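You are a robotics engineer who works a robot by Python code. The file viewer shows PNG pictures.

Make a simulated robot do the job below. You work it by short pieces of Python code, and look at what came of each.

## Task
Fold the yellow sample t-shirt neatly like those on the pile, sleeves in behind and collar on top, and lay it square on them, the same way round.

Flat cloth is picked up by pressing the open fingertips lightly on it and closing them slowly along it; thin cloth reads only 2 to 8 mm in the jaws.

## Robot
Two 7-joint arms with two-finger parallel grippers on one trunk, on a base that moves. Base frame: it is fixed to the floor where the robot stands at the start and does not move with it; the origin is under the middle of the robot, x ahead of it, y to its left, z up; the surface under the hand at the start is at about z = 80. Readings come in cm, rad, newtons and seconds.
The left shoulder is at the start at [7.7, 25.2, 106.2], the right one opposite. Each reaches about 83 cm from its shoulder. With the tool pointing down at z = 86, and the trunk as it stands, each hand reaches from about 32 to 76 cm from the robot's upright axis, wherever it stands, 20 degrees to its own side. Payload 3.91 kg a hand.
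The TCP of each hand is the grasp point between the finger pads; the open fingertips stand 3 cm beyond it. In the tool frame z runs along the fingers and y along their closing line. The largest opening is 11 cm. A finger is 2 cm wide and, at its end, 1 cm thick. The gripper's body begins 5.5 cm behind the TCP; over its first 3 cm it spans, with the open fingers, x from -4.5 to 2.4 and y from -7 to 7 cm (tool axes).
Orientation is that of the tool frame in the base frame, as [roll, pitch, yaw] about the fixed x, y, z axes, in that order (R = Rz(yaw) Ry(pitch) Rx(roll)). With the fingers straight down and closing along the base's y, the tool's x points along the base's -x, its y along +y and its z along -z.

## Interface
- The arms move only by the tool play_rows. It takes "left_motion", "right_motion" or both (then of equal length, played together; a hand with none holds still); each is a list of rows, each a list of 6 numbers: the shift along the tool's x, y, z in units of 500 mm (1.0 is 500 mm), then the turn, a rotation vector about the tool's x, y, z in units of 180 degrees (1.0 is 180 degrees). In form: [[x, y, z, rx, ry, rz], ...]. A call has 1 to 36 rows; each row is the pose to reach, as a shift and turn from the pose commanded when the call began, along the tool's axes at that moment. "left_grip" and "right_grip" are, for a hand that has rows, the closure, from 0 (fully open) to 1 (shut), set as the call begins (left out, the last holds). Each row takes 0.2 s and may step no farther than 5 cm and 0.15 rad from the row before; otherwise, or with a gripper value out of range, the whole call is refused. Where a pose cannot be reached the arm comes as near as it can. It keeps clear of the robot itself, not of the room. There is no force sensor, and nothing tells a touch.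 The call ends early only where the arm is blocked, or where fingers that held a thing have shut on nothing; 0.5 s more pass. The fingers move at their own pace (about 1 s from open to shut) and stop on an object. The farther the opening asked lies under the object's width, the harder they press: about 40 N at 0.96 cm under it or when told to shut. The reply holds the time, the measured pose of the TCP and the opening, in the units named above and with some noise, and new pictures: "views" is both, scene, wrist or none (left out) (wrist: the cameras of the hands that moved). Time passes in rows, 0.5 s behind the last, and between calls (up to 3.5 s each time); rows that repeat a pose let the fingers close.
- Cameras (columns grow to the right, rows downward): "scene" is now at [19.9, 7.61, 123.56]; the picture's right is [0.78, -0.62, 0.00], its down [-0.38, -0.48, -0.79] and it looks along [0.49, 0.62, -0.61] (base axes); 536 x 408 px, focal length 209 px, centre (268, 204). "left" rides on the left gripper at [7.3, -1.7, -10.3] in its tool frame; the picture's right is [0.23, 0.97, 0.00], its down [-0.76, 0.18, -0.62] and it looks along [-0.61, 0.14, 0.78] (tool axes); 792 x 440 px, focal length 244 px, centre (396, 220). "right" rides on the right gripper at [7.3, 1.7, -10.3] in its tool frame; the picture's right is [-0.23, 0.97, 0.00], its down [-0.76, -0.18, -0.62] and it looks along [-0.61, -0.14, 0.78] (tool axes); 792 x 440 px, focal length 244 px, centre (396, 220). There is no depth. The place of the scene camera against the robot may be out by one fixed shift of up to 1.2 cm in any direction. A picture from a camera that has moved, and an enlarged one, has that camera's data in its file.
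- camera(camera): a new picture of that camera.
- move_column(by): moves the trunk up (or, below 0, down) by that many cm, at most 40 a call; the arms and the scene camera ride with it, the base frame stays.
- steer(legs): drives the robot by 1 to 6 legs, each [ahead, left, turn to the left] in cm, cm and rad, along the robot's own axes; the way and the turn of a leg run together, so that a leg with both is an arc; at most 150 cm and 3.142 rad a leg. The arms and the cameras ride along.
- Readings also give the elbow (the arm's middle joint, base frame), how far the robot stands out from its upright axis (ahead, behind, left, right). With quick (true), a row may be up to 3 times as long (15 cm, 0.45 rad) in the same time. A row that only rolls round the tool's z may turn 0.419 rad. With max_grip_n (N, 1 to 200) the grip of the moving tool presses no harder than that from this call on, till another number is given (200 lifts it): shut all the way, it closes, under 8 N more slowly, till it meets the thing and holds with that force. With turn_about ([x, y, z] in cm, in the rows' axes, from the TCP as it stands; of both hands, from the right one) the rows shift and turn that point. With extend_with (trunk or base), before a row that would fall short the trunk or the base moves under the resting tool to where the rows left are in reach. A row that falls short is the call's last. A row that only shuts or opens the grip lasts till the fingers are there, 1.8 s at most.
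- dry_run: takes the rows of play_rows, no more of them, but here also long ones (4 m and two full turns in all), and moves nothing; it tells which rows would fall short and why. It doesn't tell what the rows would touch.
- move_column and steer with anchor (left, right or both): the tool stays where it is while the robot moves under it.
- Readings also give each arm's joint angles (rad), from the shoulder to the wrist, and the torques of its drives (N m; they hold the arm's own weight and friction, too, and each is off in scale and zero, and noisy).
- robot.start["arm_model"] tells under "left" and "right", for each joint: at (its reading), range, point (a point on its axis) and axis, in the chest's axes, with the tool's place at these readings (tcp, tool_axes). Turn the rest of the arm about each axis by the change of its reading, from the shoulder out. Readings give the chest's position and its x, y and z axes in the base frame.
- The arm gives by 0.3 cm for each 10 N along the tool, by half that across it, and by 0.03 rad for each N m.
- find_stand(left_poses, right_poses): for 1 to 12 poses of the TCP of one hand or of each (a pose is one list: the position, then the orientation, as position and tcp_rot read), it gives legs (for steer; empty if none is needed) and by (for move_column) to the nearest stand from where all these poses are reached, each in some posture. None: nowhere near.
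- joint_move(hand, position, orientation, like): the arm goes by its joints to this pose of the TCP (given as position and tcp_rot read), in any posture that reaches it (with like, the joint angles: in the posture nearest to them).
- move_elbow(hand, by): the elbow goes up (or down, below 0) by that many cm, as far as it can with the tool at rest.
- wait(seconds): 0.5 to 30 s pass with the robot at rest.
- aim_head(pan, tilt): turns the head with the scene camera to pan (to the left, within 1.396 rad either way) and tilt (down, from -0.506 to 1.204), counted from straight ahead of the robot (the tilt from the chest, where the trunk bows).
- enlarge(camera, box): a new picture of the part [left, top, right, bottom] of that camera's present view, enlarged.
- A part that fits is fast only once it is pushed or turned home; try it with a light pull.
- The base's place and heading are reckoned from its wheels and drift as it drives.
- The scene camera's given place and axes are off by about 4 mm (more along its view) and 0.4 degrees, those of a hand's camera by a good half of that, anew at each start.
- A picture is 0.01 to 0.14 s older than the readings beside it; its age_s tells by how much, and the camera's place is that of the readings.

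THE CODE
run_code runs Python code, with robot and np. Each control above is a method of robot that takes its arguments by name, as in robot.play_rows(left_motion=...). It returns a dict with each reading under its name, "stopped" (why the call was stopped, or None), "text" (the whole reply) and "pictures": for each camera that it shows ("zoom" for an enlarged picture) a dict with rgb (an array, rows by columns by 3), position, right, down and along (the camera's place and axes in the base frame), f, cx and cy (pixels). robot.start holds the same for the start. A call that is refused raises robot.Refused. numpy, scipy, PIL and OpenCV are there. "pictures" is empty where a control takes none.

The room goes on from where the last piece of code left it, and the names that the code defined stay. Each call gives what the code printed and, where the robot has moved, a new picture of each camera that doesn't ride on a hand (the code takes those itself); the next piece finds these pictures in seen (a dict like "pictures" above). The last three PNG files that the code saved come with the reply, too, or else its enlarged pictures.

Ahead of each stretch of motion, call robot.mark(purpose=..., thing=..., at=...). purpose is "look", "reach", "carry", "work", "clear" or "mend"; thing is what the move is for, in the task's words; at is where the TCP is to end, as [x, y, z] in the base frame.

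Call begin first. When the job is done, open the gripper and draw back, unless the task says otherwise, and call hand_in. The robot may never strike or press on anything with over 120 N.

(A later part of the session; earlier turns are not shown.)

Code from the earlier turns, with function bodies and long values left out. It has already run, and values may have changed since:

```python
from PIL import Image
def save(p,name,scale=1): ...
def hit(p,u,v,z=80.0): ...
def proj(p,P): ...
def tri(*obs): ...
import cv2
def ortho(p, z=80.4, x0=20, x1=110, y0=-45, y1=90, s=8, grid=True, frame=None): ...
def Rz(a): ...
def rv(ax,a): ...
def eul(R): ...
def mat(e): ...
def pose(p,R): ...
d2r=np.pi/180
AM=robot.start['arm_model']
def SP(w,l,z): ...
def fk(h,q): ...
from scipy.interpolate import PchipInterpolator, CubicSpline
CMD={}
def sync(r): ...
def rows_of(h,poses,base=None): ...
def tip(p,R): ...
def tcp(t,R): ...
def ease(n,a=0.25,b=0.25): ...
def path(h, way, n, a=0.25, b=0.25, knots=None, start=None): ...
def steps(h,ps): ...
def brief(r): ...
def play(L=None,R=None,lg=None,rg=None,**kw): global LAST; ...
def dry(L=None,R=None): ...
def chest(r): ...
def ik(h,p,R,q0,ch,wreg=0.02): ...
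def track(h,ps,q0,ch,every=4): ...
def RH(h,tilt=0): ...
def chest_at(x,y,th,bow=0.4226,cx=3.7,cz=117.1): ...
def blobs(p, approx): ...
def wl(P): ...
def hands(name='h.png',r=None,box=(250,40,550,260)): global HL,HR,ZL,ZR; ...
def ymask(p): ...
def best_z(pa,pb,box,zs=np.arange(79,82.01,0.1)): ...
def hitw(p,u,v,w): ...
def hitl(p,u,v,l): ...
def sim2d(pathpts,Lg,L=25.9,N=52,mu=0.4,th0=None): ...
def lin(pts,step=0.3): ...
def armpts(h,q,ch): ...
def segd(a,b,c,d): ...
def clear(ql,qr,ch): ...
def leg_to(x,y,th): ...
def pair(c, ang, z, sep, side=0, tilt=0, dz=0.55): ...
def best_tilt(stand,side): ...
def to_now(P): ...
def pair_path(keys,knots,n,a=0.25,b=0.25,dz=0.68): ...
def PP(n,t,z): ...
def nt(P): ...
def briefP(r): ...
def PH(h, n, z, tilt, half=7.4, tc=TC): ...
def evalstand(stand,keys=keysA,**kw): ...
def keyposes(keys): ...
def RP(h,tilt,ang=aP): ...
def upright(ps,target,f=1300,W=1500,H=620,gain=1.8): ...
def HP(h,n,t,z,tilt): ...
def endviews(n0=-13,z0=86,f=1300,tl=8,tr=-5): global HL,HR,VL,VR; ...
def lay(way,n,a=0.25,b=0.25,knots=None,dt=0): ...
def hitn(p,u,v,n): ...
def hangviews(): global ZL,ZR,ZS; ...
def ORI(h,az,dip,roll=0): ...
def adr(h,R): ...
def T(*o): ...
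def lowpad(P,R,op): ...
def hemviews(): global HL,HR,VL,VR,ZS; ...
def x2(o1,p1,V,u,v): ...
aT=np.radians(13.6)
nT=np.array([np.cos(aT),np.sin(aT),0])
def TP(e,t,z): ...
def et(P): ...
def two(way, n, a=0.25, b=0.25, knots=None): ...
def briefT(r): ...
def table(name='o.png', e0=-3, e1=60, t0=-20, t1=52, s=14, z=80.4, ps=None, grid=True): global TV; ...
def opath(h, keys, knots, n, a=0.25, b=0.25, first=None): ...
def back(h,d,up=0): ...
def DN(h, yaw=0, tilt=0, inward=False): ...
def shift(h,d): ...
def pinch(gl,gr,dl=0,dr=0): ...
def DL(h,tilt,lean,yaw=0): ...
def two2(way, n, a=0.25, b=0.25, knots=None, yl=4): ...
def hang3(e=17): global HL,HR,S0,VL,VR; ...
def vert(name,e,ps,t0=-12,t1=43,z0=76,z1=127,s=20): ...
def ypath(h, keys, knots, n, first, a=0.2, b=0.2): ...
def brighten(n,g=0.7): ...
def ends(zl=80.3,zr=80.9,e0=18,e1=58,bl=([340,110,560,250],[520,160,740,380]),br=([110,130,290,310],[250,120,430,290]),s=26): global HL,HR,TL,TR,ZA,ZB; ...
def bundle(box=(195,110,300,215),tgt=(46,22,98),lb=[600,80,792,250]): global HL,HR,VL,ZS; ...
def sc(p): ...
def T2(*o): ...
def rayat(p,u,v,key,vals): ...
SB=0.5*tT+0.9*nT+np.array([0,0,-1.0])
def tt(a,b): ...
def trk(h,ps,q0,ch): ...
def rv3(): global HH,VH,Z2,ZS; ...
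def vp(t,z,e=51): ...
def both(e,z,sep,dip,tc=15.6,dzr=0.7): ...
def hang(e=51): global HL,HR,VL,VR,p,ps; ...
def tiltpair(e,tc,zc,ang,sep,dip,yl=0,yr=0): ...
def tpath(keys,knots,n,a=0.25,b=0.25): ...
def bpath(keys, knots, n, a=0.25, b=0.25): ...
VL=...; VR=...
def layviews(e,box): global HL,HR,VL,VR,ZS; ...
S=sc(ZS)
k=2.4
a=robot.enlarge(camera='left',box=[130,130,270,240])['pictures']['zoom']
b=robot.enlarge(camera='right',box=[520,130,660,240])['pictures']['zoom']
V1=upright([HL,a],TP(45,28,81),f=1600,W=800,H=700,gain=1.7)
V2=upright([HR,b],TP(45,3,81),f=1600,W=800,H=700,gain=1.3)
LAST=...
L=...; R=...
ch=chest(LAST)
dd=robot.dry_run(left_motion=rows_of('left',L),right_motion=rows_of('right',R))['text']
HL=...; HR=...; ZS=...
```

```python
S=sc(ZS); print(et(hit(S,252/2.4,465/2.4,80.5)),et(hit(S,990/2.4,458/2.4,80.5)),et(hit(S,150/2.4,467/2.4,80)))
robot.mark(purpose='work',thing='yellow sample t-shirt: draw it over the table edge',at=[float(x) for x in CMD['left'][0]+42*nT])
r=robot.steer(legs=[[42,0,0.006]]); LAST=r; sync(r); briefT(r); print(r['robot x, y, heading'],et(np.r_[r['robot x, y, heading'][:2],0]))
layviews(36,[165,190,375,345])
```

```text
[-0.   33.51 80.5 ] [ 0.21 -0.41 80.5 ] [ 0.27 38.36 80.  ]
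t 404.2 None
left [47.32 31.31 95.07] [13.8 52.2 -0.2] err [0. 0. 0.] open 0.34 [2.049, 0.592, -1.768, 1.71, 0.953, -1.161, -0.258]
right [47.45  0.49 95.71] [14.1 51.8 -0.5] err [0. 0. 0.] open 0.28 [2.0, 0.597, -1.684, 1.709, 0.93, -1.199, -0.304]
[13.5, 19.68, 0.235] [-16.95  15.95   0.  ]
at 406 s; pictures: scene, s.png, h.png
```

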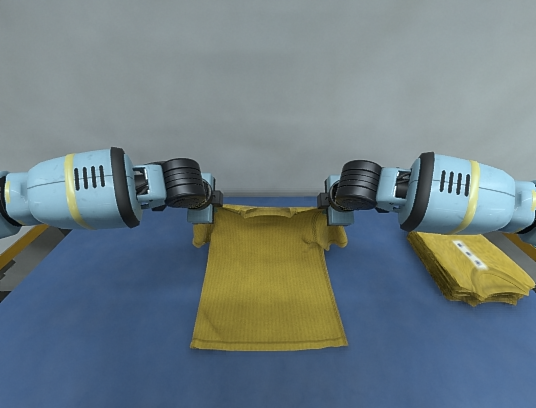

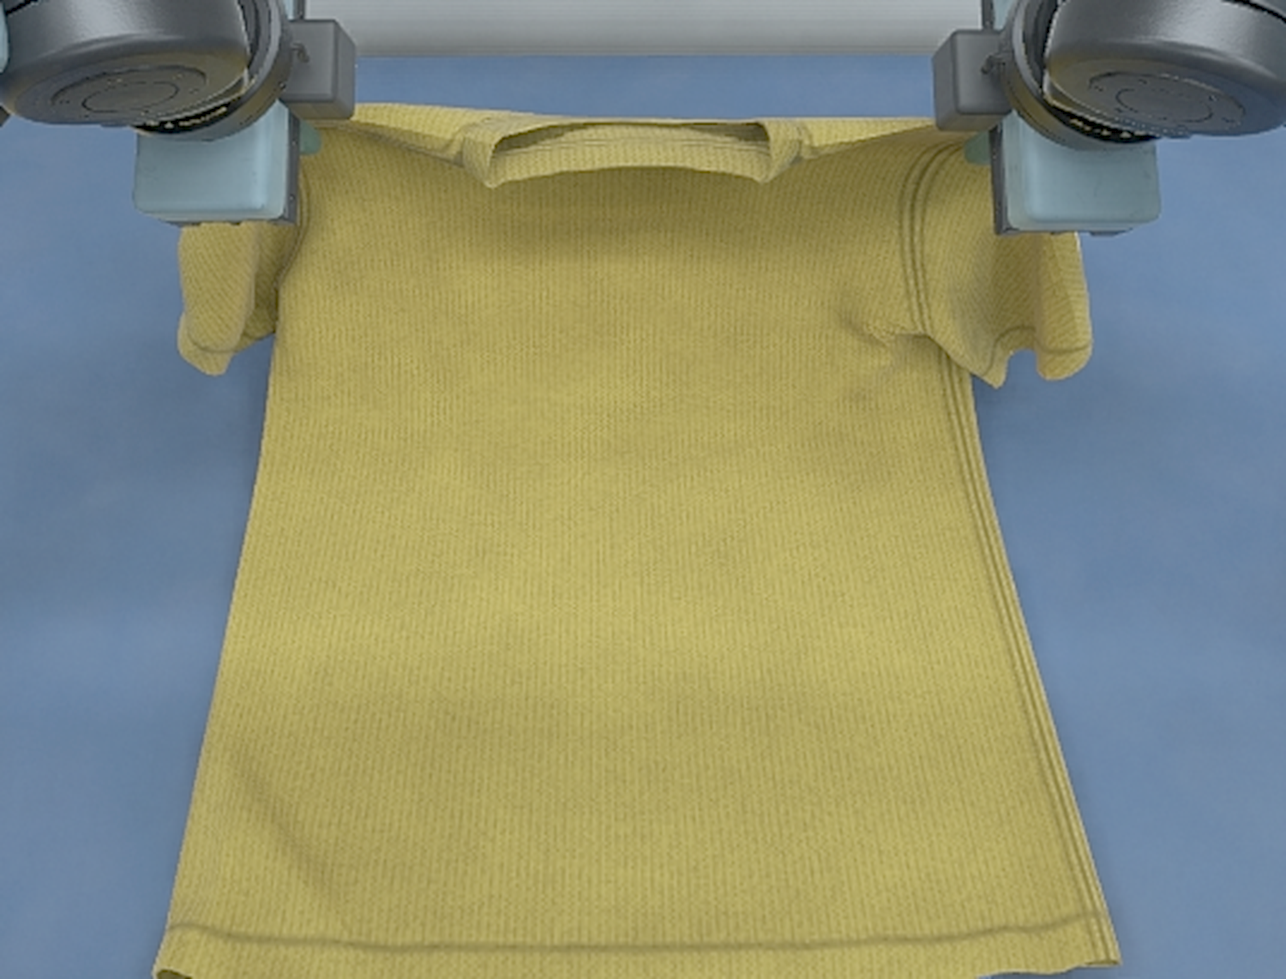

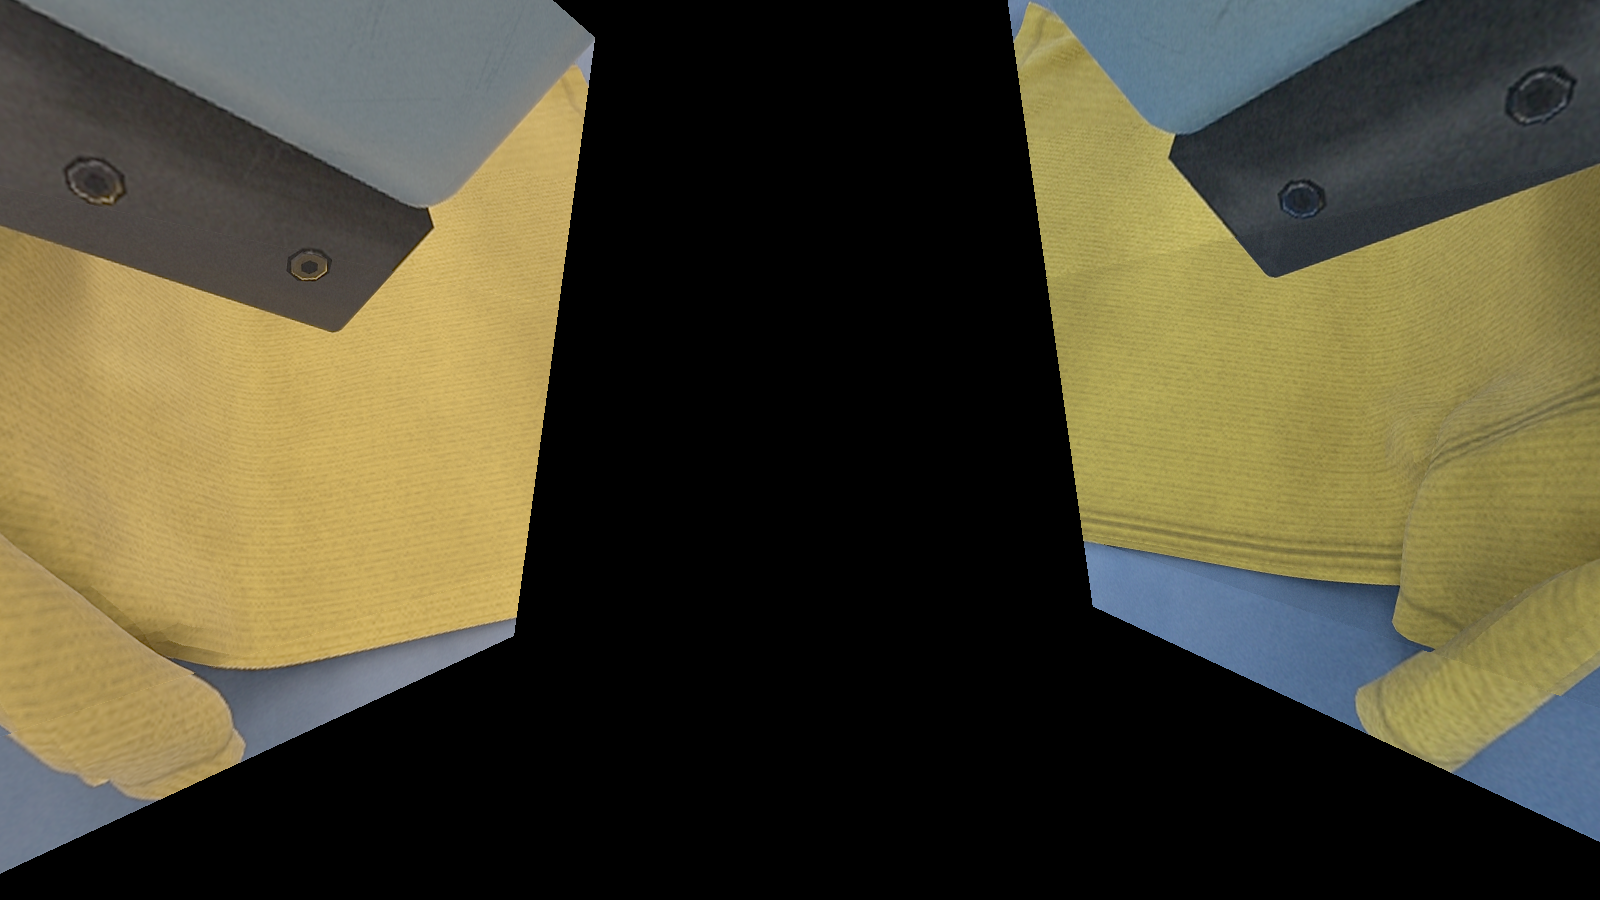

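```python
table('o.png',e0=8,e1=58,t0=-12,t1=44,s=18,z=80.6)
ps=[sc(x) for x in TV['ps']]; table('o.png',e0=8,e1=58,t0=-12,t1=44,s=18,z=80.5,ps=ps)
print(SB)
```

```text
[ 0.75719384  0.6976084  -1.        ]
at 407 s; pictures: o.png
```

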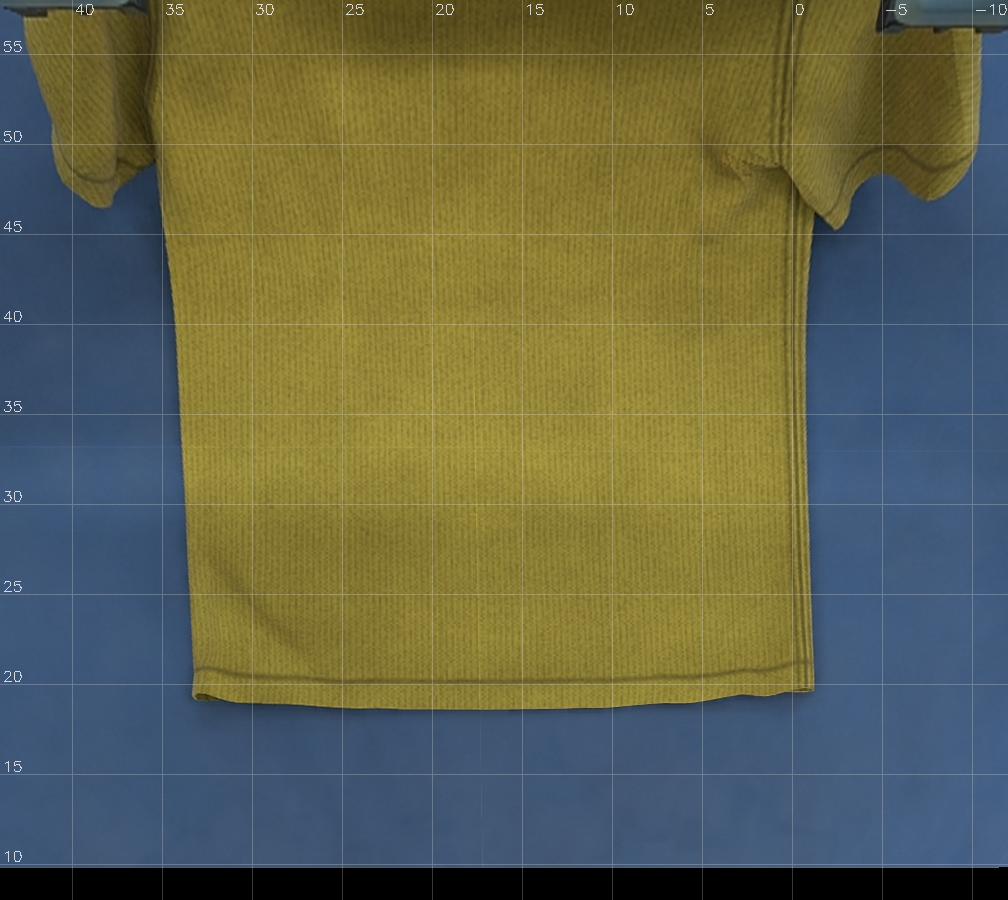

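```python
def simpath(keys,n):
    keys=np.array(keys,float); d=np.r_[0,np.cumsum(np.linalg.norm(np.diff(keys[:,:2],axis=0),axis=1))]
    f=PchipInterpolator(d/d[-1],keys); return f(np.linspace(0,1,n))
def drawsim(outs,name,w0=10,w1=55,H=26,s=20):
    ims=[]
    for out in outs:
        im=np.full((int(H*s),int((w1-w0)*s),3),255,np.uint8)
        for x in range(int(w0),int(w1),5): cv2.line(im,(int((x-w0)*s),0),(int((x-w0)*s),int(H*s)),(220,220,220),1); cv2.putText(im,str(x),(int((x-w0)*s)+2,12),0,0.45,(0,0,0),1)
        for i,P in enumerate(out):
            c=(int(255*i/len(out)),60,int(255*(1-i/len(out))))
            cv2.polylines(im,[np.c_[(P[:,0]-w0)*s,(H-0.5-P[:,1])*s].astype(np.int32)],False,c,1,cv2.LINE_AA)
        ims.append(im)
    Image.fromarray(np.vstack(ims)).save(name)
outs=[]
for Lg in (1.8,2.6):
    pre=simpath([(15,44,38),(20,40,38),(40,17,38),(47.3,15,38)],40)
    o,th=sim2d(pre,Lg,L=42.3,N=70,mu=0.25); print(Lg,'hem',o[-1][-1].round(1))
    post=simpath([(47.3,15,38),(43,18.3,38),(38.5,17.2,40),(32,10.5,45),(26.5,4,50),(24.5,1.3,52)],36)
    o2,th2=sim2d(post,Lg,L=42.3,N=70,mu=0.25,th0=th); print([float(P[-1][0].round(1)) for P in o2][::3],'fold',o2[-1][:,0].max().round(1))
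    outs.append(o2[::3]+[o2[-1]])
drawsim(outs,'sim.png')
```

```text
1.8 hem [16.8  0.1]
[16.8, 16.9, 16.9, 16.9, 16.8, 16.8, 16.8, 16.8, 16.8, 16.8, 16.8, 16.8] fold 41.1
2.6 hem [17.   0.1]
[17.0, 17.0, 17.0, 17.0, 17.0, 16.9, 16.9, 16.9, 16.9, 16.9, 16.9, 16.9] fold 40.9
at 407 s; pictures: sim.png
```

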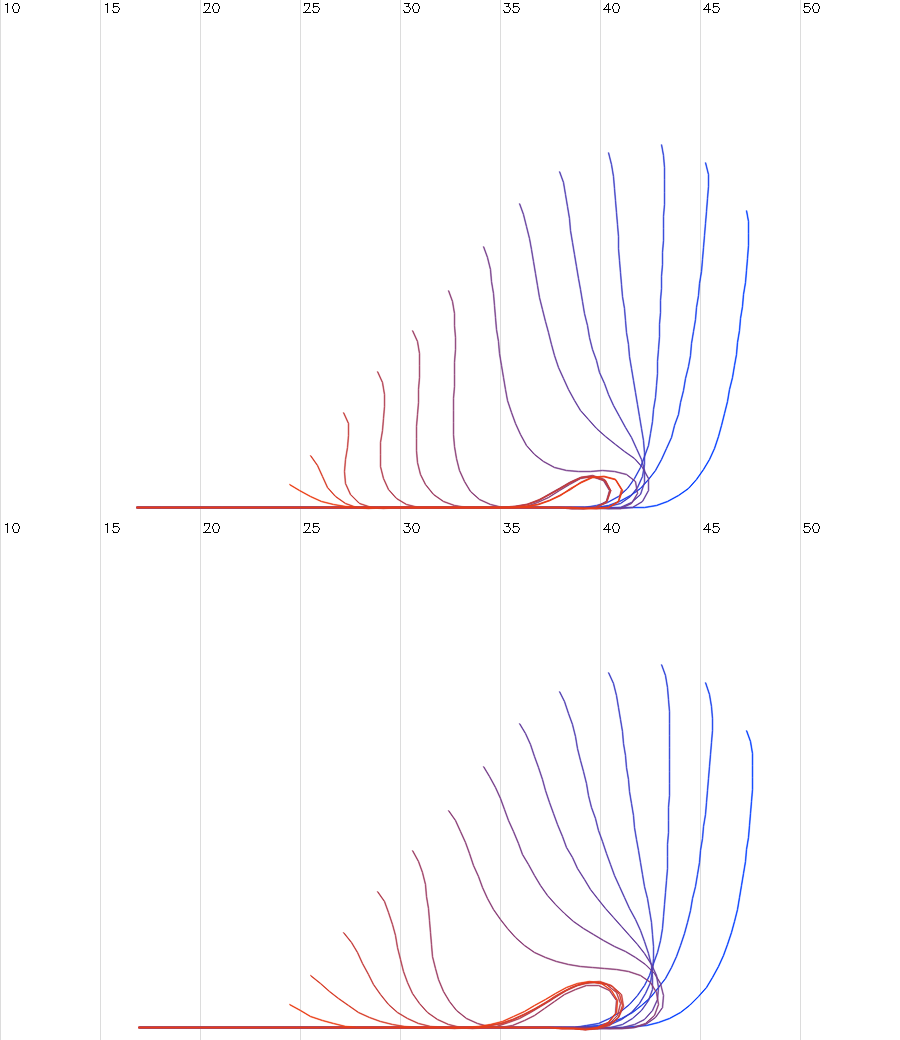

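```python
keys=[(47.35,95.05,31.0,52,15.9),(43.5,98.0,31.0,52,15.8),(39,97.0,31.0,50,15.7),(33.3,90.6,31.0,47,15.6),(29.2,86.2,31.0,45,15.5)]
L,R=bpath(keys,[0,0.22,0.42,0.76,1],20,0.2,0.2); print(steps('left',L))
ch=chest(LAST); trk('left',L,LAST['left_joint angles'],ch); trk('right',R,LAST['right_joint angles'],ch)
dd=robot.dry_run(left_motion=rows_of('left',L),right_motion=rows_of('right',R))['text']; print(dd)
if 'every row is in reach' in dd:
    robot.mark(purpose='work',thing='yellow sample t-shirt: fold the collar half over the hem half',at=[float(x) for x in L[-1][0]])
    r=play(L,R); briefT(r); print(et(r['left_elbow']),et(r['right_elbow']))
    ZS=robot.enlarge(camera='scene',box=[160,230,380,375])['pictures']['zoom']; save(ZS,'s.png',2.4); Image.fromarray(brighten('s.png',0.6)).save('s.png')
    HL=robot.camera(camera='left')['pictures']['left']; HR=robot.camera(camera='right')['pictures']['right']
    Image.fromarray(np.vstack([HL['rgb'],HR['rgb']])).save('h.png'); Image.fromarray(brighten('h.png',0.7)).save('h.png')
```

```text
(np.float64(1.64), 0.013)
left [ 1.83  0.71 -1.96  2.33  0.35 -1.48  0.28] err 0.0 elbow [ 15.11  60.44 110.93] lowest 110.9
right [ 1.78  0.75 -1.89  2.35  0.35 -1.5   0.22] err 0.0 elbow [ 13.98 -29.93 109.97] lowest 110.0
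every row is in reach
t 411.4 None
left [29.37 30.95 86.23] [13.4 45.  -0.2] err [ 0.17 -0.01  0.03] open 0.34 [1.824, 0.705, -1.96, 2.33, 0.346, -1.482, 0.284]
right [2.933e+01 5.000e-02 8.691e+01] [13.7 44.8 -0.2] err [ 0.11  0.07 -0.  ] open 0.28 [1.775, 0.745, -1.888, 2.347, 0.34, -1.496, 0.222]
[ 15.22  60.45 110.91] [ 14.03 -29.89 110.  ]
at 411 s; pictures: scene, s.png, h.png
```

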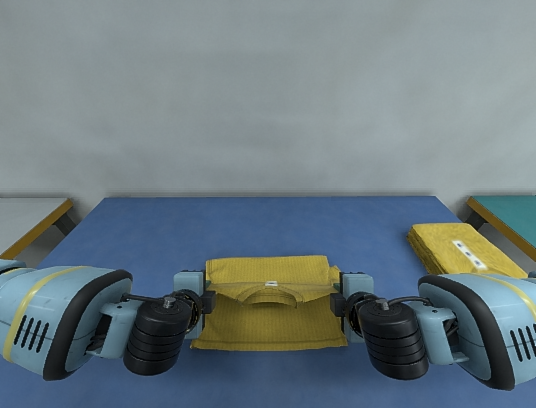

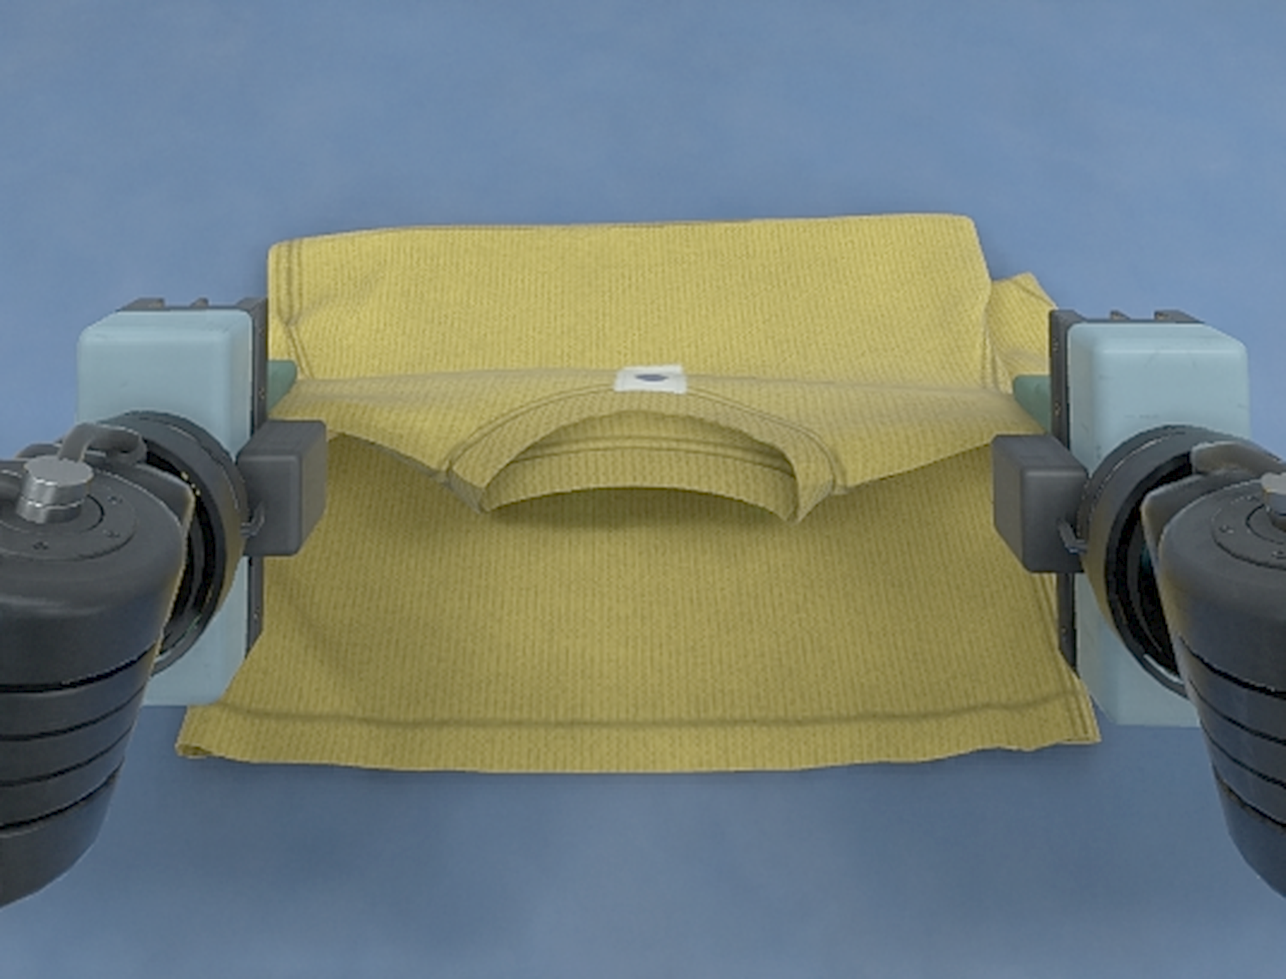

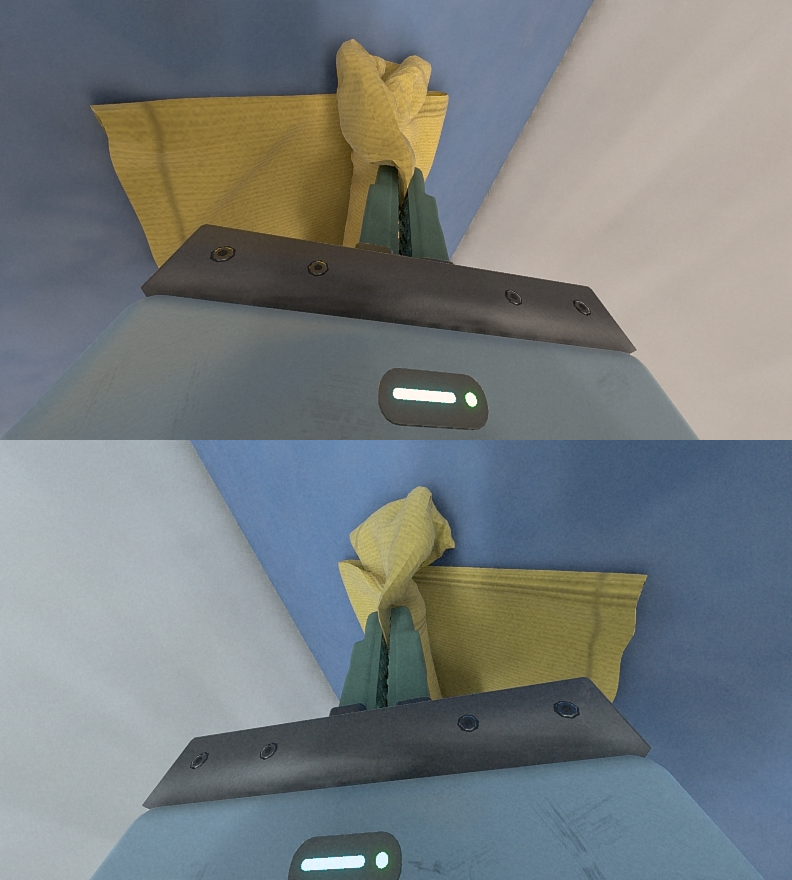

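```python
S=sc(ZS); k=2.4
print('hem corner L',et(hit(HL,91,105,80.4)),et(hit(S,177/k,748/k,80.6)),T2((HL,91,105),(S,177/k,748/k)))
print('hem corner R',et(hit(HR,647,575-440,81.1)),et(hit(S,1100/k,742/k,80.6)),T2((HR,647,135),(S,1100/k,742/k)))
print('hem L pts',[et(hit(HL,u,v,80.4)) for u,v in ((110,160),(135,225),(155,268))])
print('hem R pts',[et(hit(HR,u,v-440,81.1)) for u,v in ((635,630),(620,700))])
print('hem mid',et(hit(S,640/k,772/k,80.5)))
print('crease L',et(hit(HL,449,96,81.0)),T2((HL,449,96),(S,270/k,247/k)))
print('crease R',et(hit(HR,339,561-440,81.7)),T2((HR,339,121),(S,972/k,218/k)))
print('crease scene',[et(hit(S,u/k,v/k,81.3)) for u,v in ((272,245),(400,229),(640,224),(900,214),(972,218))])
print('collar tips',[et(hit(S,u/k,v/k,z)) for u,v in ((482,512),(796,521)) for z in (87,89)])
print('dot',[et(hit(S,650/k,378/k,z)) for z in (85,87)])
```

```text
hem corner L [18.29 33.54 80.4 ] [19.33 33.22 80.6 ] (array([18.78, 33.39, 80.77]), [[23.0, 7.4], [-4.2, 6.6]])
hem corner R [19.28 -1.16 81.1 ] [19.52 -1.16 80.6 ] (array([19.35, -1.06, 80.95]), [[-2.4, 0.5], [0.4, 0.9]])
hem L pts [array([18.05, 31.37, 80.4 ]), array([17.74, 27.91, 80.4 ]), array([17.58, 24.72, 80.4 ])]
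hem R pts [array([18.93,  1.51, 81.1 ]), array([18.3 ,  6.17, 81.1 ])]
hem mid [18.6  16.01 80.5 ]
crease L [40.8  34.38 81.  ] (array([40.97, 34.51, 81.07]), [[2.0, -1.1], [1.1, 1.3]])
crease R [42.91 -0.84 81.7 ] (array([42.16, -1.02, 82.1 ]), [[0.1, 0.0], [0.0, -0.0]])
crease scene [array([41.1 , 34.52, 81.3 ]), array([42.08, 28.18, 81.3 ]), array([42.39, 15.88, 81.3 ]), array([43.01,  2.39, 81.3 ]), array([42.76, -1.28, 81.3 ])]
collar tips [array([25.05, 21.93, 87.  ]), array([24.12, 21.69, 89.  ]), array([24.72, 10.18, 87.  ]), array([23.8 , 10.45, 89.  ])]
dot [array([31.66, 15.53, 85.  ]), array([30.49, 15.56, 87.  ])]
at 411 s; pictures: none, as the robot has not moved
```

```python
L=opath('left',[(26.3,31.0,85.6,13.6,44,0),(24.2,31.1,83.4,13.6,43,0),(23.4,31.2,81.9,13.6,42,0)],[0,0.42,0.78,1],9)
R=opath('right',[(27.1,0.0,86.0,13.6,44,0),(25.4,0.0,84.0,13.6,43,0),(24.7,0.0,82.6,13.6,42,0)],[0,0.42,0.78,1],9)
ch=chest(LAST); trk('left',L,LAST['left_joint angles'],ch); trk('right',R,LAST['right_joint angles'],ch)
dd=robot.dry_run(left_motion=rows_of('left',L),right_motion=rows_of('right',R))['text']; print(dd)
if 'every row is in reach' in dd:
    robot.mark(purpose='work',thing='yellow sample t-shirt: fold the collar half over the hem half',at=[float(x) for x in L[-1][0]])
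    r=play(L,R); briefT(r); print(et(r['left_elbow']),et(r['right_elbow']))
    ZS=robot.enlarge(camera='scene',box=[160,235,380,380])['pictures']['zoom']; save(ZS,'s.png',2.4); Image.fromarray(brighten('s.png',0.6)).save('s.png')
    HL=robot.camera(camera='left')['pictures']['left']; HR=robot.camera(camera='right')['pictures']['right']
    Image.fromarray(np.vstack([HL['rgb'],HR['rgb']])).save('h.png'); Image.fromarray(brighten('h.png',0.7)).save('h.png')
```

```text
left [ 1.67  0.67 -2.1   2.4   0.06 -1.64  0.41] err 0.0 elbow [ 14.48  59.55 106.31] lowest 106.3
right [ 1.64  0.72 -2.01  2.39  0.08 -1.6   0.33] err 0.0 elbow [ 13.28 -29.2  105.99] lowest 106.0
every row is in reach
t 413.6 None
left [23.54 31.11 81.83] [13.2 42.5 -0.4] err [ 0.17 -0.03 -0.05] open 0.34 [1.674, 0.672, -2.091, 2.4, 0.075, -1.623, 0.408]
right [2.481e+01 6.000e-02 8.259e+01] [13.9 42.  -0.4] err [ 0.09  0.08 -0.01] open 0.28 [1.641, 0.717, -2.011, 2.391, 0.079, -1.593, 0.332]
[ 14.49  59.63 106.39] [ 13.38 -29.21 106.  ]
at 414 s; pictures: scene, s.png, h.png
```

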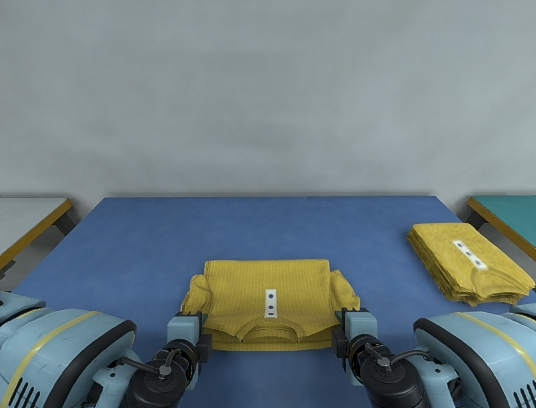

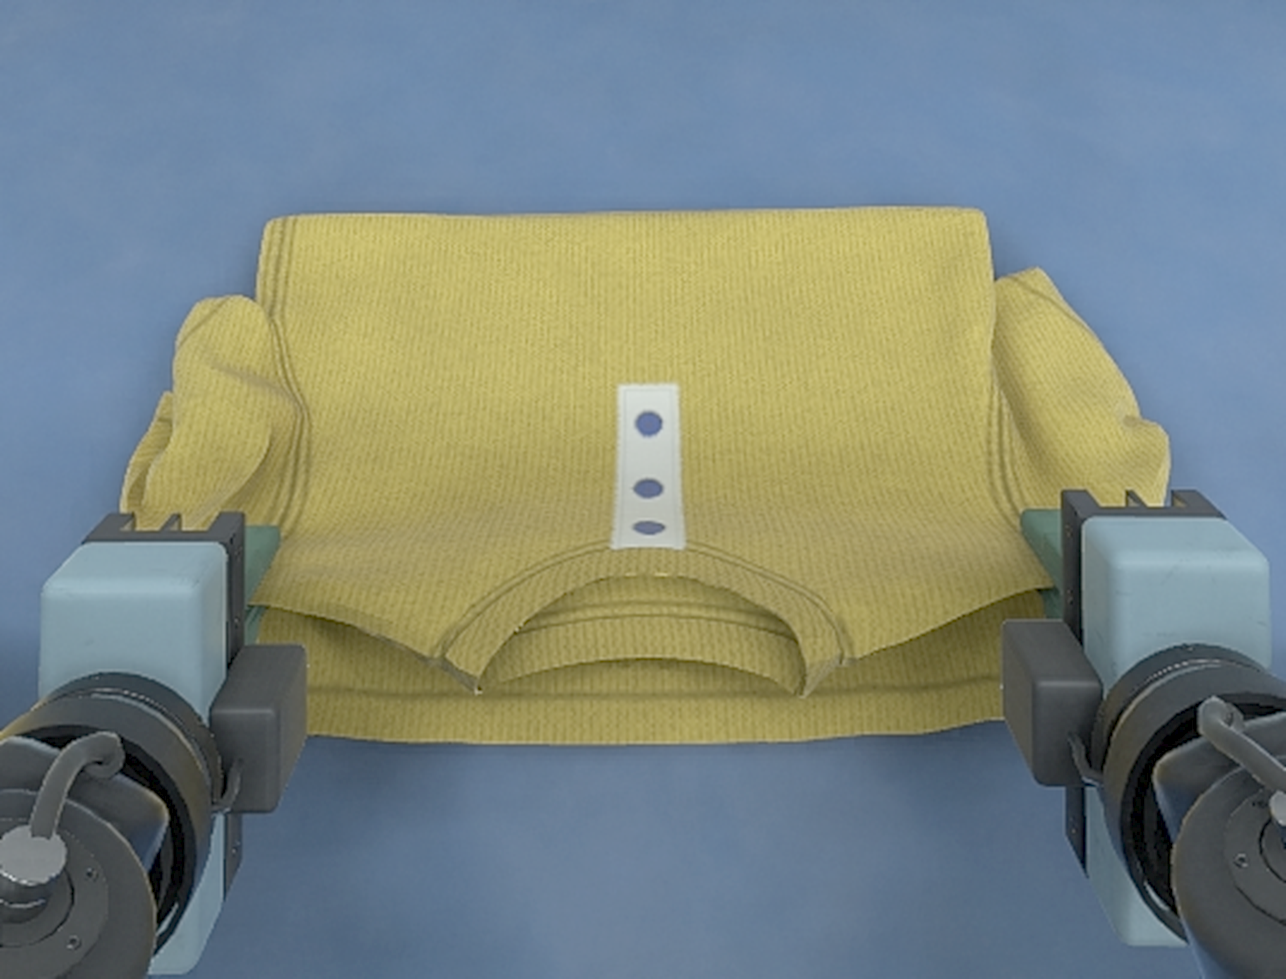

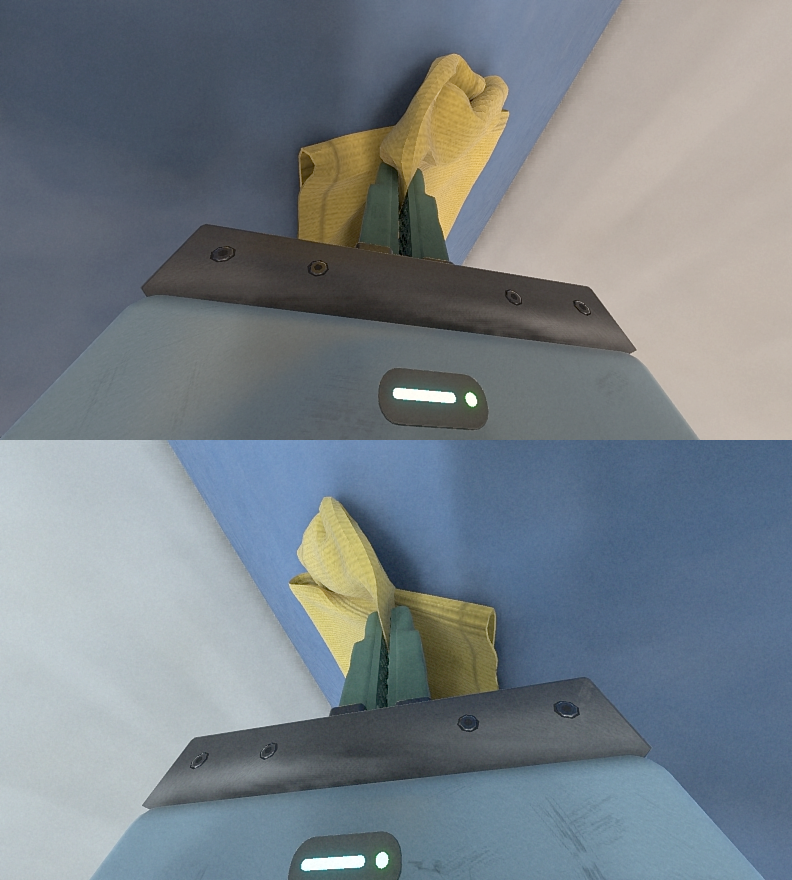

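```python
S=sc(ZS); k=2.4
print('hem mid',et(hit(S,640/k,744/k,80.5)),'hem L',et(hit(HL,301,149,80.9)),[et(hit(HL,u,v,80.4)) for u,v in ((299,200),(298,232))],'hem R',[et(hit(HR,u,v-440,81.1)) for u,v in ((495,607),(497,690))])
print('crease',[et(hit(S,u/k,v/k,81.3)) for u,v in ((268,220),(400,214),(640,210),(900,207),(982,211))])
for nm,(u,v) in dict(tipL=(478,692),tipR=(805,695),shL=(375,628),shR=(905,633),clampL=(255,605),clampR=(1050,588),ftL=(278,527),ftR=(1022,512)).items():
    print(nm,[et(hit(S,u/k,v/k,z)) for z in (82.5,84,85.5,87)])
print('placket',[et(hit(S,u/k,v/k,z)) for u,v,z in ((648,384,81.2),(648,423,81.2),(648,488,81.5),(648,526,82.3),(648,548,83))])
```

```text
hem mid [18.59 16.01 80.5 ] hem L [17.85 33.71 80.9 ] [array([18.01, 30.72, 80.4 ]), array([17.92, 28.56, 80.4 ])] hem R [array([19.06, -1.24, 81.1 ]), array([18.85,  4.06, 81.1 ])]
crease [array([40.83, 34.63, 81.3 ]), array([41.19, 28.03, 81.3 ]), array([41.43, 15.88, 81.3 ]), array([41.61,  2.65, 81.3 ]), array([41.37, -1.46, 81.3 ])]
tipL [array([19.63, 21.89, 82.5 ]), array([19.15, 21.73, 84.  ]), array([18.68, 21.56, 85.5 ]), array([18.2, 21.4, 87. ])]
tipR [array([19.53, 10.03, 82.5 ]), array([19.06, 10.22, 84.  ]), array([18.59, 10.4 , 85.5 ]), array([18.12, 10.59, 87.  ])]
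shL [array([21.74, 25.98, 82.5 ]), array([21.2 , 25.69, 84.  ]), array([20.66, 25.41, 85.5 ]), array([20.13, 25.12, 87.  ])]
shR [array([21.57,  6.05, 82.5 ]), array([21.03,  6.35, 84.  ]), array([20.5 ,  6.66, 85.5 ]), array([19.97,  6.96, 87.  ])]
clampL [array([22.54, 30.69, 82.5 ]), array([21.98, 30.26, 84.  ]), array([21.42, 29.84, 85.5 ]), array([20.85, 29.41, 87.  ])]
clampR [array([23.14,  0.19, 82.5 ]), array([22.56,  0.67, 84.  ]), array([21.98,  1.14, 85.5 ]), array([21.4 ,  1.62, 87.  ])]
ftL [array([25.41, 30.45, 82.5 ]), array([24.76, 30.03, 84.  ]), array([24.11, 29.62, 85.5 ]), array([23.47, 29.2 , 87.  ])]
ftR [array([25.99,  0.56, 82.5 ]), array([25.32,  1.03, 84.  ]), array([24.66,  1.49, 85.5 ]), array([24.  ,  1.96, 87.  ])]
placket [array([32.16, 15.58, 81.2 ]), array([30.35, 15.59, 81.2 ]), array([27.4 , 15.63, 81.5 ]), array([25.53, 15.66, 82.3 ]), array([24.4 , 15.67, 83.  ])]
at 414 s; pictures: none, as the robot has not moved
```

```python
ch=chest(LAST)
for (e1,z1,d1,e2,z2,d2,dt) in ((21.0,85.0,45,21,92,60,2),(21.0,85.0,42,21,92,40,2),(21.2,85.2,42,24,95,50,4)):
    L=opath('left',[(23.0,31.2,82.9,13.6,42,0),(e1,31.4,z1,13.6,d1,0),(e2,31.4+dt,z2,13.6,d2,0)],[0,0.2,0.5,1],12)
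    R=opath('right',[(24.3,0,83.6,13.6,42,0),(e1+1.2,-0.2,z1+0.7,13.6,d1,0),(e2+1.2,-0.2-dt,z2+0.7,13.6,d2,0)],[0,0.2,0.5,1],12)
    trk('left',L,LAST['left_joint angles'],ch); print(robot.dry_run(left_motion=rows_of('left',L),right_motion=rows_of('right',R))['text'][:300])
```

```text
left [ 1.58  0.81 -1.38  2.51  0.84 -1.78  0.  ] err 2.37 elbow [ 11.98  63.02 107.  ] lowest 106.3
left hand would fall short: row 6, 7, 8, 9, 10, 11, 12 (row 6: joint 4 at its end (1 is at the shoulder); short by 0.6 cm and 0.017 rad; the last pose is in reach with the trunk moved by 5.0 cm; with extend_with the robot looks for a place from which the rows are in reach)
right hand would fall shor
left [ 0.99  0.6  -1.14  2.51 -0.06 -1.97 -0.37] err 5.58 elbow [ 5.39 57.56 92.67] lowest 92.7
left hand would fall short: row 6, 7, 8, 9, 10, 11, 12 (row 6: joint 4 at its end (1 is at the shoulder); short by 0.6 cm and 0.0 rad; no clear posture reaches the last pose from here; it does with the base 0.0 cm ahead and 10.0 to the left; it does with the tool turned by [0.14, 0.419, 0.279] rad a
left [ 1.45  0.85 -1.18  2.51  0.69 -1.81 -0.16] err 3.56 elbow [  9.98  64.1  105.03] lowest 105.0
left hand would fall short: row 6, 7, 8, 9, 10, 11, 12 (row 6: joint 4 at its end (1 is at the shoulder); short by 0.6 cm and 0.0 rad; the last pose is in reach with the trunk moved by 5.0 cm; with extend_with the robot looks for a place from which the rows are in reach)
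right hand would fall short:
at 414 s; pictures: scene
```

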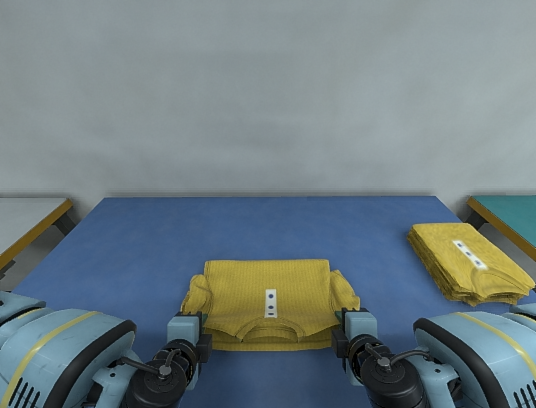

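```python
def SPR(h,ang,tilt,side=0):
    # fingers down, closing along ang (deg, world); tilt>0: fingers toward ang; side>0: both hands lean to the right of ang
    n=np.array([np.cos(ang*d2r),np.sin(ang*d2r),0]); return rv(n,side*d2r)@ORI(h,ang,90-tilt,0)
def spair(c,ang,z,tilt,sep=19.2,side=(0,0),dz=0.65):
    t=np.array([-np.sin(ang*d2r),np.cos(ang*d2r),0]); c=np.r_[c[:2],z]
    return tcp(c+sep/2*t,SPR('left',ang,tilt,side[0])),tcp(c-sep/2*t+np.array([0,0,dz]),SPR('right',ang,tilt,side[1]))
def evalstand(eb,tb,hd,poses,q0=None,verbose=False):
    b=TP(eb,tb,0); ch=chest_at(b[0],b[1],aT+hd*d2r)
    q={'left':np.array([1.7,0.5,-1.6,1.8,0.6,-1.0,0.0]),'right':np.array([1.7,0.3,-1.6,1.8,0.6,-1.0,0.0])} if q0 is None else dict(q0)
    worst=0; marg=9; cl=99; lo=999; lim=np.array(AM['left']['range'])
    for P in poses:
        row=[]
        for h,(p_,R_) in zip(('left','right'),P):
            q[h],e1,e2,el=ik(h,p_,R_,q[h],ch); worst=max(worst,e1+10*e2); m=np.minimum(q[h]-lim[:,0],lim[:,1]-q[h]).min(); marg=min(marg,m); lo=min(lo,el[2]); row.append((q[h].round(2),round(e1,1)))
        c_=clear(q['left'],q['right'],ch); cl=min(cl,c_)
        if verbose: print(row,c_)
    return round(worst,2),round(marg,2),cl,round(lo)
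angP=16-90
def pilekeys():
    ks=[(13,127,40),(5,117,35),(-3,108,30),(-11,102,25),(-3,99,35),(4,93,45),(9.2,88,50)]
    return [spair(PP(-1.3,t,0),angP,z,ti) for t,z,ti in ks]
PK=pilekeys()
for eb in (-4,-9):
  for hd in (-35,-50,-65):
    print(eb,hd,[(tb,evalstand(eb,tb,hd,PK)) for tb in (-18,-11,-4,3)])
```

```text
-4 -35 [(-18, (np.float64(2.22), np.float64(0.0), np.float64(19.2), 106)), (-11, (np.float64(0.54), np.float64(0.0), np.float64(18.8), 103)), (-4, (np.float64(14.85), np.float64(0.0), np.float64(14.7), 109)), (3, (np.float64(11.43), np.float64(0.0), np.float64(15.6), 110))]
-4 -50 [(-18, (np.float64(6.65), np.float64(0.0), np.float64(19.2), 109)), (-11, (np.float64(2.39), np.float64(0.0), np.float64(19.2), 110)), (-4, (np.float64(0.01), np.float64(0.0), np.float64(19.1), 106)), (3, (np.float64(1.21), np.float64(0.0), np.float64(17.4), 104))]
-4 -65 [(-18, (np.float64(9.68), np.float64(0.0), np.float64(19.2), 89)), (-11, (np.float64(6.44), np.float64(0.0), np.float64(19.2), 92)), (-4, (np.float64(3.13), np.float64(0.0), np.float64(19.2), 102)), (3, (np.float64(1.39), np.float64(0.0), np.float64(19.2), 103))]
-9 -35 [(-18, (np.float64(3.0), np.float64(0.0), np.float64(18.6), 105)), (-11, (np.float64(0.01), np.float64(0.0), np.float64(17.2), 103)), (-4, (np.float64(11.78), np.float64(0.0), np.float64(13.6), 110)), (3, (np.float64(8.87), np.float64(0.0), np.float64(14.5), 110))]
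-9 -50 [(-18, (np.float64(8.14), np.float64(0.0), np.float64(19.2), 105)), (-11, (np.float64(4.46), np.float64(0.0), np.float64(19.1), 107)), (-4, (np.float64(1.61), np.float64(0.0), np.float64(18.3), 107)), (3, (np.float64(13.5), np.float64(0.0), np.float64(14.7), 110))]
-9 -65 [(-18, (np.float64(12.71), np.float64(0.0), np.float64(22.5), 91)), (-11, (np.float64(9.52), np.float64(0.0), np.float64(21.4), 97)), (-4, (np.float64(6.73), np.float64(0.0), np.float64(21.4), 101)), (3, (np.float64(5.09), np.float64(0.0), np.float64(20.7), 104))]
at 414 s; pictures: none, as the robot has not moved
```

```python
np.set_printoptions(suppress=True,linewidth=200)
print(evalstand(-4,-4,-50,PK,verbose=True))
print(evalstand(-7,-9,-40,PK,verbose=True))
print(AM['left']['point'],AM['left']['tcp'])
```

```text
[(array([ 2.2 ,  0.92, -0.95,  1.74,  1.69, -1.64, -1.33]), np.float64(0.0)), (array([ 2.85, -0.31, -1.56,  1.15,  1.79, -2.01,  0.42]), np.float64(0.0))] 19.2
[(array([ 2.06,  0.79, -1.08,  1.68,  1.53, -1.51, -1.33]), np.float64(0.0)), (array([ 2.64, -0.12, -1.68,  1.41,  1.71, -1.82,  0.5 ]), np.float64(0.0))] 19.2
[(array([ 1.97,  0.58, -1.2 ,  1.43,  1.41, -1.41, -1.4 ]), np.float64(0.0)), (array([ 2.47,  0.02, -1.81,  1.46,  1.6 , -1.65,  0.45]), np.float64(0.0))] 19.2
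[(array([ 1.96,  0.27, -1.26,  0.95,  1.37, -1.35, -1.58]), np.float64(0.0)), (array([ 2.33,  0.11, -1.87,  1.34,  1.54, -1.52,  0.28]), np.float64(0.0))] 19.1
[(array([ 1.77,  0.66, -1.22,  1.56,  1.27, -1.18, -1.36]), np.float64(0.0)), (array([ 2.34, -0.03, -1.93,  1.54,  1.44, -1.58,  0.62]), np.float64(0.0))] 19.2
[(array([ 1.53,  0.94, -1.21,  1.88,  1.1 , -0.87, -1.28]), np.float64(0.0)), (array([ 2.27, -0.26, -2.03,  1.57,  1.34, -1.66,  0.9 ]), np.float64(0.0))] 19.2
[(array([ 1.34,  1.1 , -1.22,  1.99,  0.95, -0.62, -1.23]), np.float64(0.0)), (array([ 2.06, -0.4 , -2.04,  1.49,  1.19, -1.82,  1.  ]), np.float64(0.0))] 19.2
(np.float64(0.01), np.float64(0.0), np.float64(19.1), 106)
[(array([ 2.16,  0.78, -0.91,  1.6 ,  1.69, -1.64, -1.5 ]), np.float64(0.0)), (array([ 2.93, -0.34, -1.71,  1.08,  1.95, -2.01,  0.49]), np.float64(0.0))] 19.2
[(array([ 2.03,  0.64, -1.04,  1.54,  1.54, -1.51, -1.5 ]), np.float64(0.0)), (array([ 2.75, -0.12, -1.82,  1.42,  1.88, -1.79,  0.62]), np.float64(0.0))] 19.2
[(array([ 1.96,  0.43, -1.16,  1.3 ,  1.43, -1.42, -1.57]), np.float64(0.0)), (array([ 2.59,  0.05, -1.94,  1.55,  1.76, -1.6 ,  0.61]), np.float64(0.0))] 19.1
[(array([ 1.96,  0.1 , -1.23,  0.76,  1.39, -1.35, -1.77]), np.float64(0.0)), (array([ 2.46,  0.19, -2.03,  1.5 ,  1.67, -1.47,  0.47]), np.float64(0.0))] 18.4
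[(array([ 1.76,  0.51, -1.18,  1.43,  1.31, -1.2 , -1.55]), np.float64(0.0)), (array([ 2.46, -0.02, -2.06,  1.62,  1.6 , -1.52,  0.78]), np.float64(0.0))] 19.2
[(array([ 1.52,  0.8 , -1.15,  1.74,  1.23, -0.91, -1.54]), np.float64(0.0)), (array([ 2.37, -0.3 , -2.13,  1.57,  1.55, -1.6 ,  1.03]), np.float64(0.0))] 19.2
[(array([ 1.34,  0.96, -1.15,  1.84,  1.21, -0.66, -1.6 ]), np.float64(0.0)), (array([ 2.06, -0.4 , -2.05,  1.44,  1.3 , -1.86,  1.09]), np.float64(0.0))] 19.1
(np.float64(0.01), np.float64(0.0), np.float64(18.4), 104)
[[2.0, 18.2, 0.0], [2.0, 25.2, 0.0], [-0.65, 34.2, 3.41], [-4.81, 54.96, 13.58], [2.31, 53.37, 20.82], [17.42, 44.84, 32.45], [20.32, 44.86, 27.77]] [27.43, 44.9, 16.29]
at 414 s; pictures: none, as the robot has not moved
```

```python
def evalstand(eb,tb,hd,poses,cz=117.1,verbose=False):
    b=TP(eb,tb,0); ch=chest_at(b[0],b[1],aT+hd*d2r,cz=cz)
    q={'left':np.array([1.9,0.7,-1.2,1.8,1.3,-1.4,-1.0]),'right':np.array([2.3,0.1,-1.7,1.5,1.5,-1.5,0.4])}
    worst=0; marg=9; cl=99; lo=999; lim=np.array(AM['left']['range']); ext=9
    for P in poses:
        row=[]
        for h,(p_,R_) in zip(('left','right'),P):
            q[h],e1,e2,el=ik(h,p_,R_,q[h],ch); worst=max(worst,e1+10*e2); m=np.minimum(q[h]-lim[:,0],lim[:,1]-q[h]).min(); marg=min(marg,m); lo=min(lo,el[2]); row.append((q[h].round(2).tolist(),round(float(e1),1))); ext=min(ext,q[h][3])
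        c_=clear(q['left'],q['right'],ch); cl=min(cl,c_)
        if verbose: print(row,c_)
    return [round(float(x),2) for x in (worst,marg,ext,cl,lo)]
def pilekeys(sl=0,sr=0,te=45):
    ks=[(11,125,35),(4,116,30),(-3,108,25),(-11,102,20),(-3,99,30),(4,93,40),(9.2,88,te)]
    return [spair(PP(-1.3,t,0),angP,z,ti,side=(sl,sr)) for t,z,ti in ks]
print(et(SPR('right',angP,0,20)[:,2]*100+TP(0,0,0)))
for cz in (117.1,125):
  for sl,sr in ((0,0),(-15,-20),(-25,-30)):
    PK=pilekeys(sl,sr); res=[]
    for eb in (-10,):
      for hd in (-25,-35,-45):
        for tb in (-24,-17,-10):
            res.append((evalstand(eb,tb,hd,PK,cz),hd,tb))
    res.sort(key=lambda x:(x[0][0]>0.1,-x[0][1])); print(cz,sl,sr,res[:3])
```

```text
[ 34.17   1.43 -93.97]
117.1 0 0 [([1.79, 0.0, 0.88, 17.6, 103.63], -25, -24), ([12.22, 0.0, 0.03, 10.2, 109.97], -25, -17), ([9.82, 0.0, 0.03, 11.8, 110.57], -25, -10)]
117.1 -15 -20 [([5.49, 0.0, 0.28, 12.4, 101.56], -25, -24), ([9.17, 0.0, 0.03, 8.5, 109.58], -25, -17), ([7.65, 0.0, 0.03, 10.1, 110.15], -25, -10)]
117.1 -25 -30 [([8.88, 0.0, 0.03, 7.5, 108.57], -25, -24), ([7.21, 0.0, 0.03, 8.4, 109.18], -25, -17), ([9.25, 0.0, 0.03, 9.7, 109.75], -25, -10)]
125 0 0 [([1.74, 0.0, 0.91, 17.6, 108.62], -25, -24), ([0.73, 0.0, 0.19, 14.8, 107.41], -25, -17), ([8.09, 0.0, 0.03, 12.9, 113.87], -25, -10)]
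125 -15 -20 [([4.23, 0.0, 0.37, 12.8, 106.66], -25, -24), ([7.29, 0.0, 0.03, 9.9, 113.09], -25, -17), ([7.62, 0.0, 0.03, 11.1, 113.75], -25, -10)]
125 -25 -30 [([6.8, 0.0, 0.03, 8.7, 112.23], -25, -24), ([5.36, 0.0, 0.03, 9.6, 112.87], -25, -17), ([9.3, 0.0, 0.03, 10.7, 113.52], -25, -10)]
at 414 s; pictures: none, as the robot has not moved
```

```python
for cz in (117.1,125):
  for sl,sr in ((0,0),(0,15),(15,20),(25,30)):
    PK=pilekeys(sl,sr); res=[]
    for eb in (-10,):
      for hd in (-25,-35,-45):
        for tb in (-24,-17,-10,-4):
            res.append((evalstand(eb,tb,hd,PK,cz),hd,tb))
    res.sort(key=lambda x:(round(x[0][0],1),-x[0][1])); print(cz,sl,sr,res[:3])
```

```text
117.1 0 0 [([1.24, 0.0, 0.83, 18.0, 105.28], -35, -17), ([1.33, 0.0, 0.73, 18.2, 106.88], -45, -10), ([1.79, 0.0, 0.88, 17.6, 103.63], -25, -24)]
117.1 0 15 [([0.01, 0.0, 0.83, 22.3, 105.28], -35, -17), ([0.01, 0.0, 0.73, 22.8, 106.88], -45, -10), ([0.85, 0.0, 0.88, 21.5, 103.63], -25, -24)]
117.1 15 20 [([0.01, 0.12, 0.52, 18.9, 105.01], -35, -10), ([0.02, 0.12, 0.37, 18.8, 105.81], -45, -4), ([0.01, 0.04, 0.7, 19.0, 104.46], -25, -17)]
117.1 25 30 [([0.01, 0.17, 0.76, 18.4, 105.6], -35, -10), ([0.01, 0.17, 0.67, 18.4, 106.3], -45, -4), ([0.0, 0.1, 0.91, 18.4, 105.27], -25, -17)]
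125 0 0 [([0.73, 0.0, 0.19, 14.8, 107.41], -25, -17), ([0.93, 0.0, 0.77, 18.2, 107.0], -45, -10), ([1.1, 0.0, 0.86, 18.0, 110.26], -35, -17)]
125 0 15 [([0.01, 0.0, 0.86, 22.1, 110.26], -35, -17), ([0.01, 0.0, 0.77, 22.8, 111.79], -45, -10), ([0.59, 0.0, 0.91, 20.9, 108.62], -25, -24)]
125 15 20 [([0.01, 0.1, 0.56, 19.1, 109.69], -35, -10), ([0.02, 0.08, 0.43, 19.1, 110.17], -45, -4), ([0.01, 0.06, 0.73, 19.2, 109.51], -25, -17)]
125 25 30 [([0.01, 0.15, 0.68, 18.4, 110.3], -45, -4), ([0.01, 0.14, 0.77, 18.4, 109.78], -35, -10), ([0.0, 0.08, 0.92, 18.4, 109.84], -25, -17)]
at 414 s; pictures: none, as the robot has not moved
```

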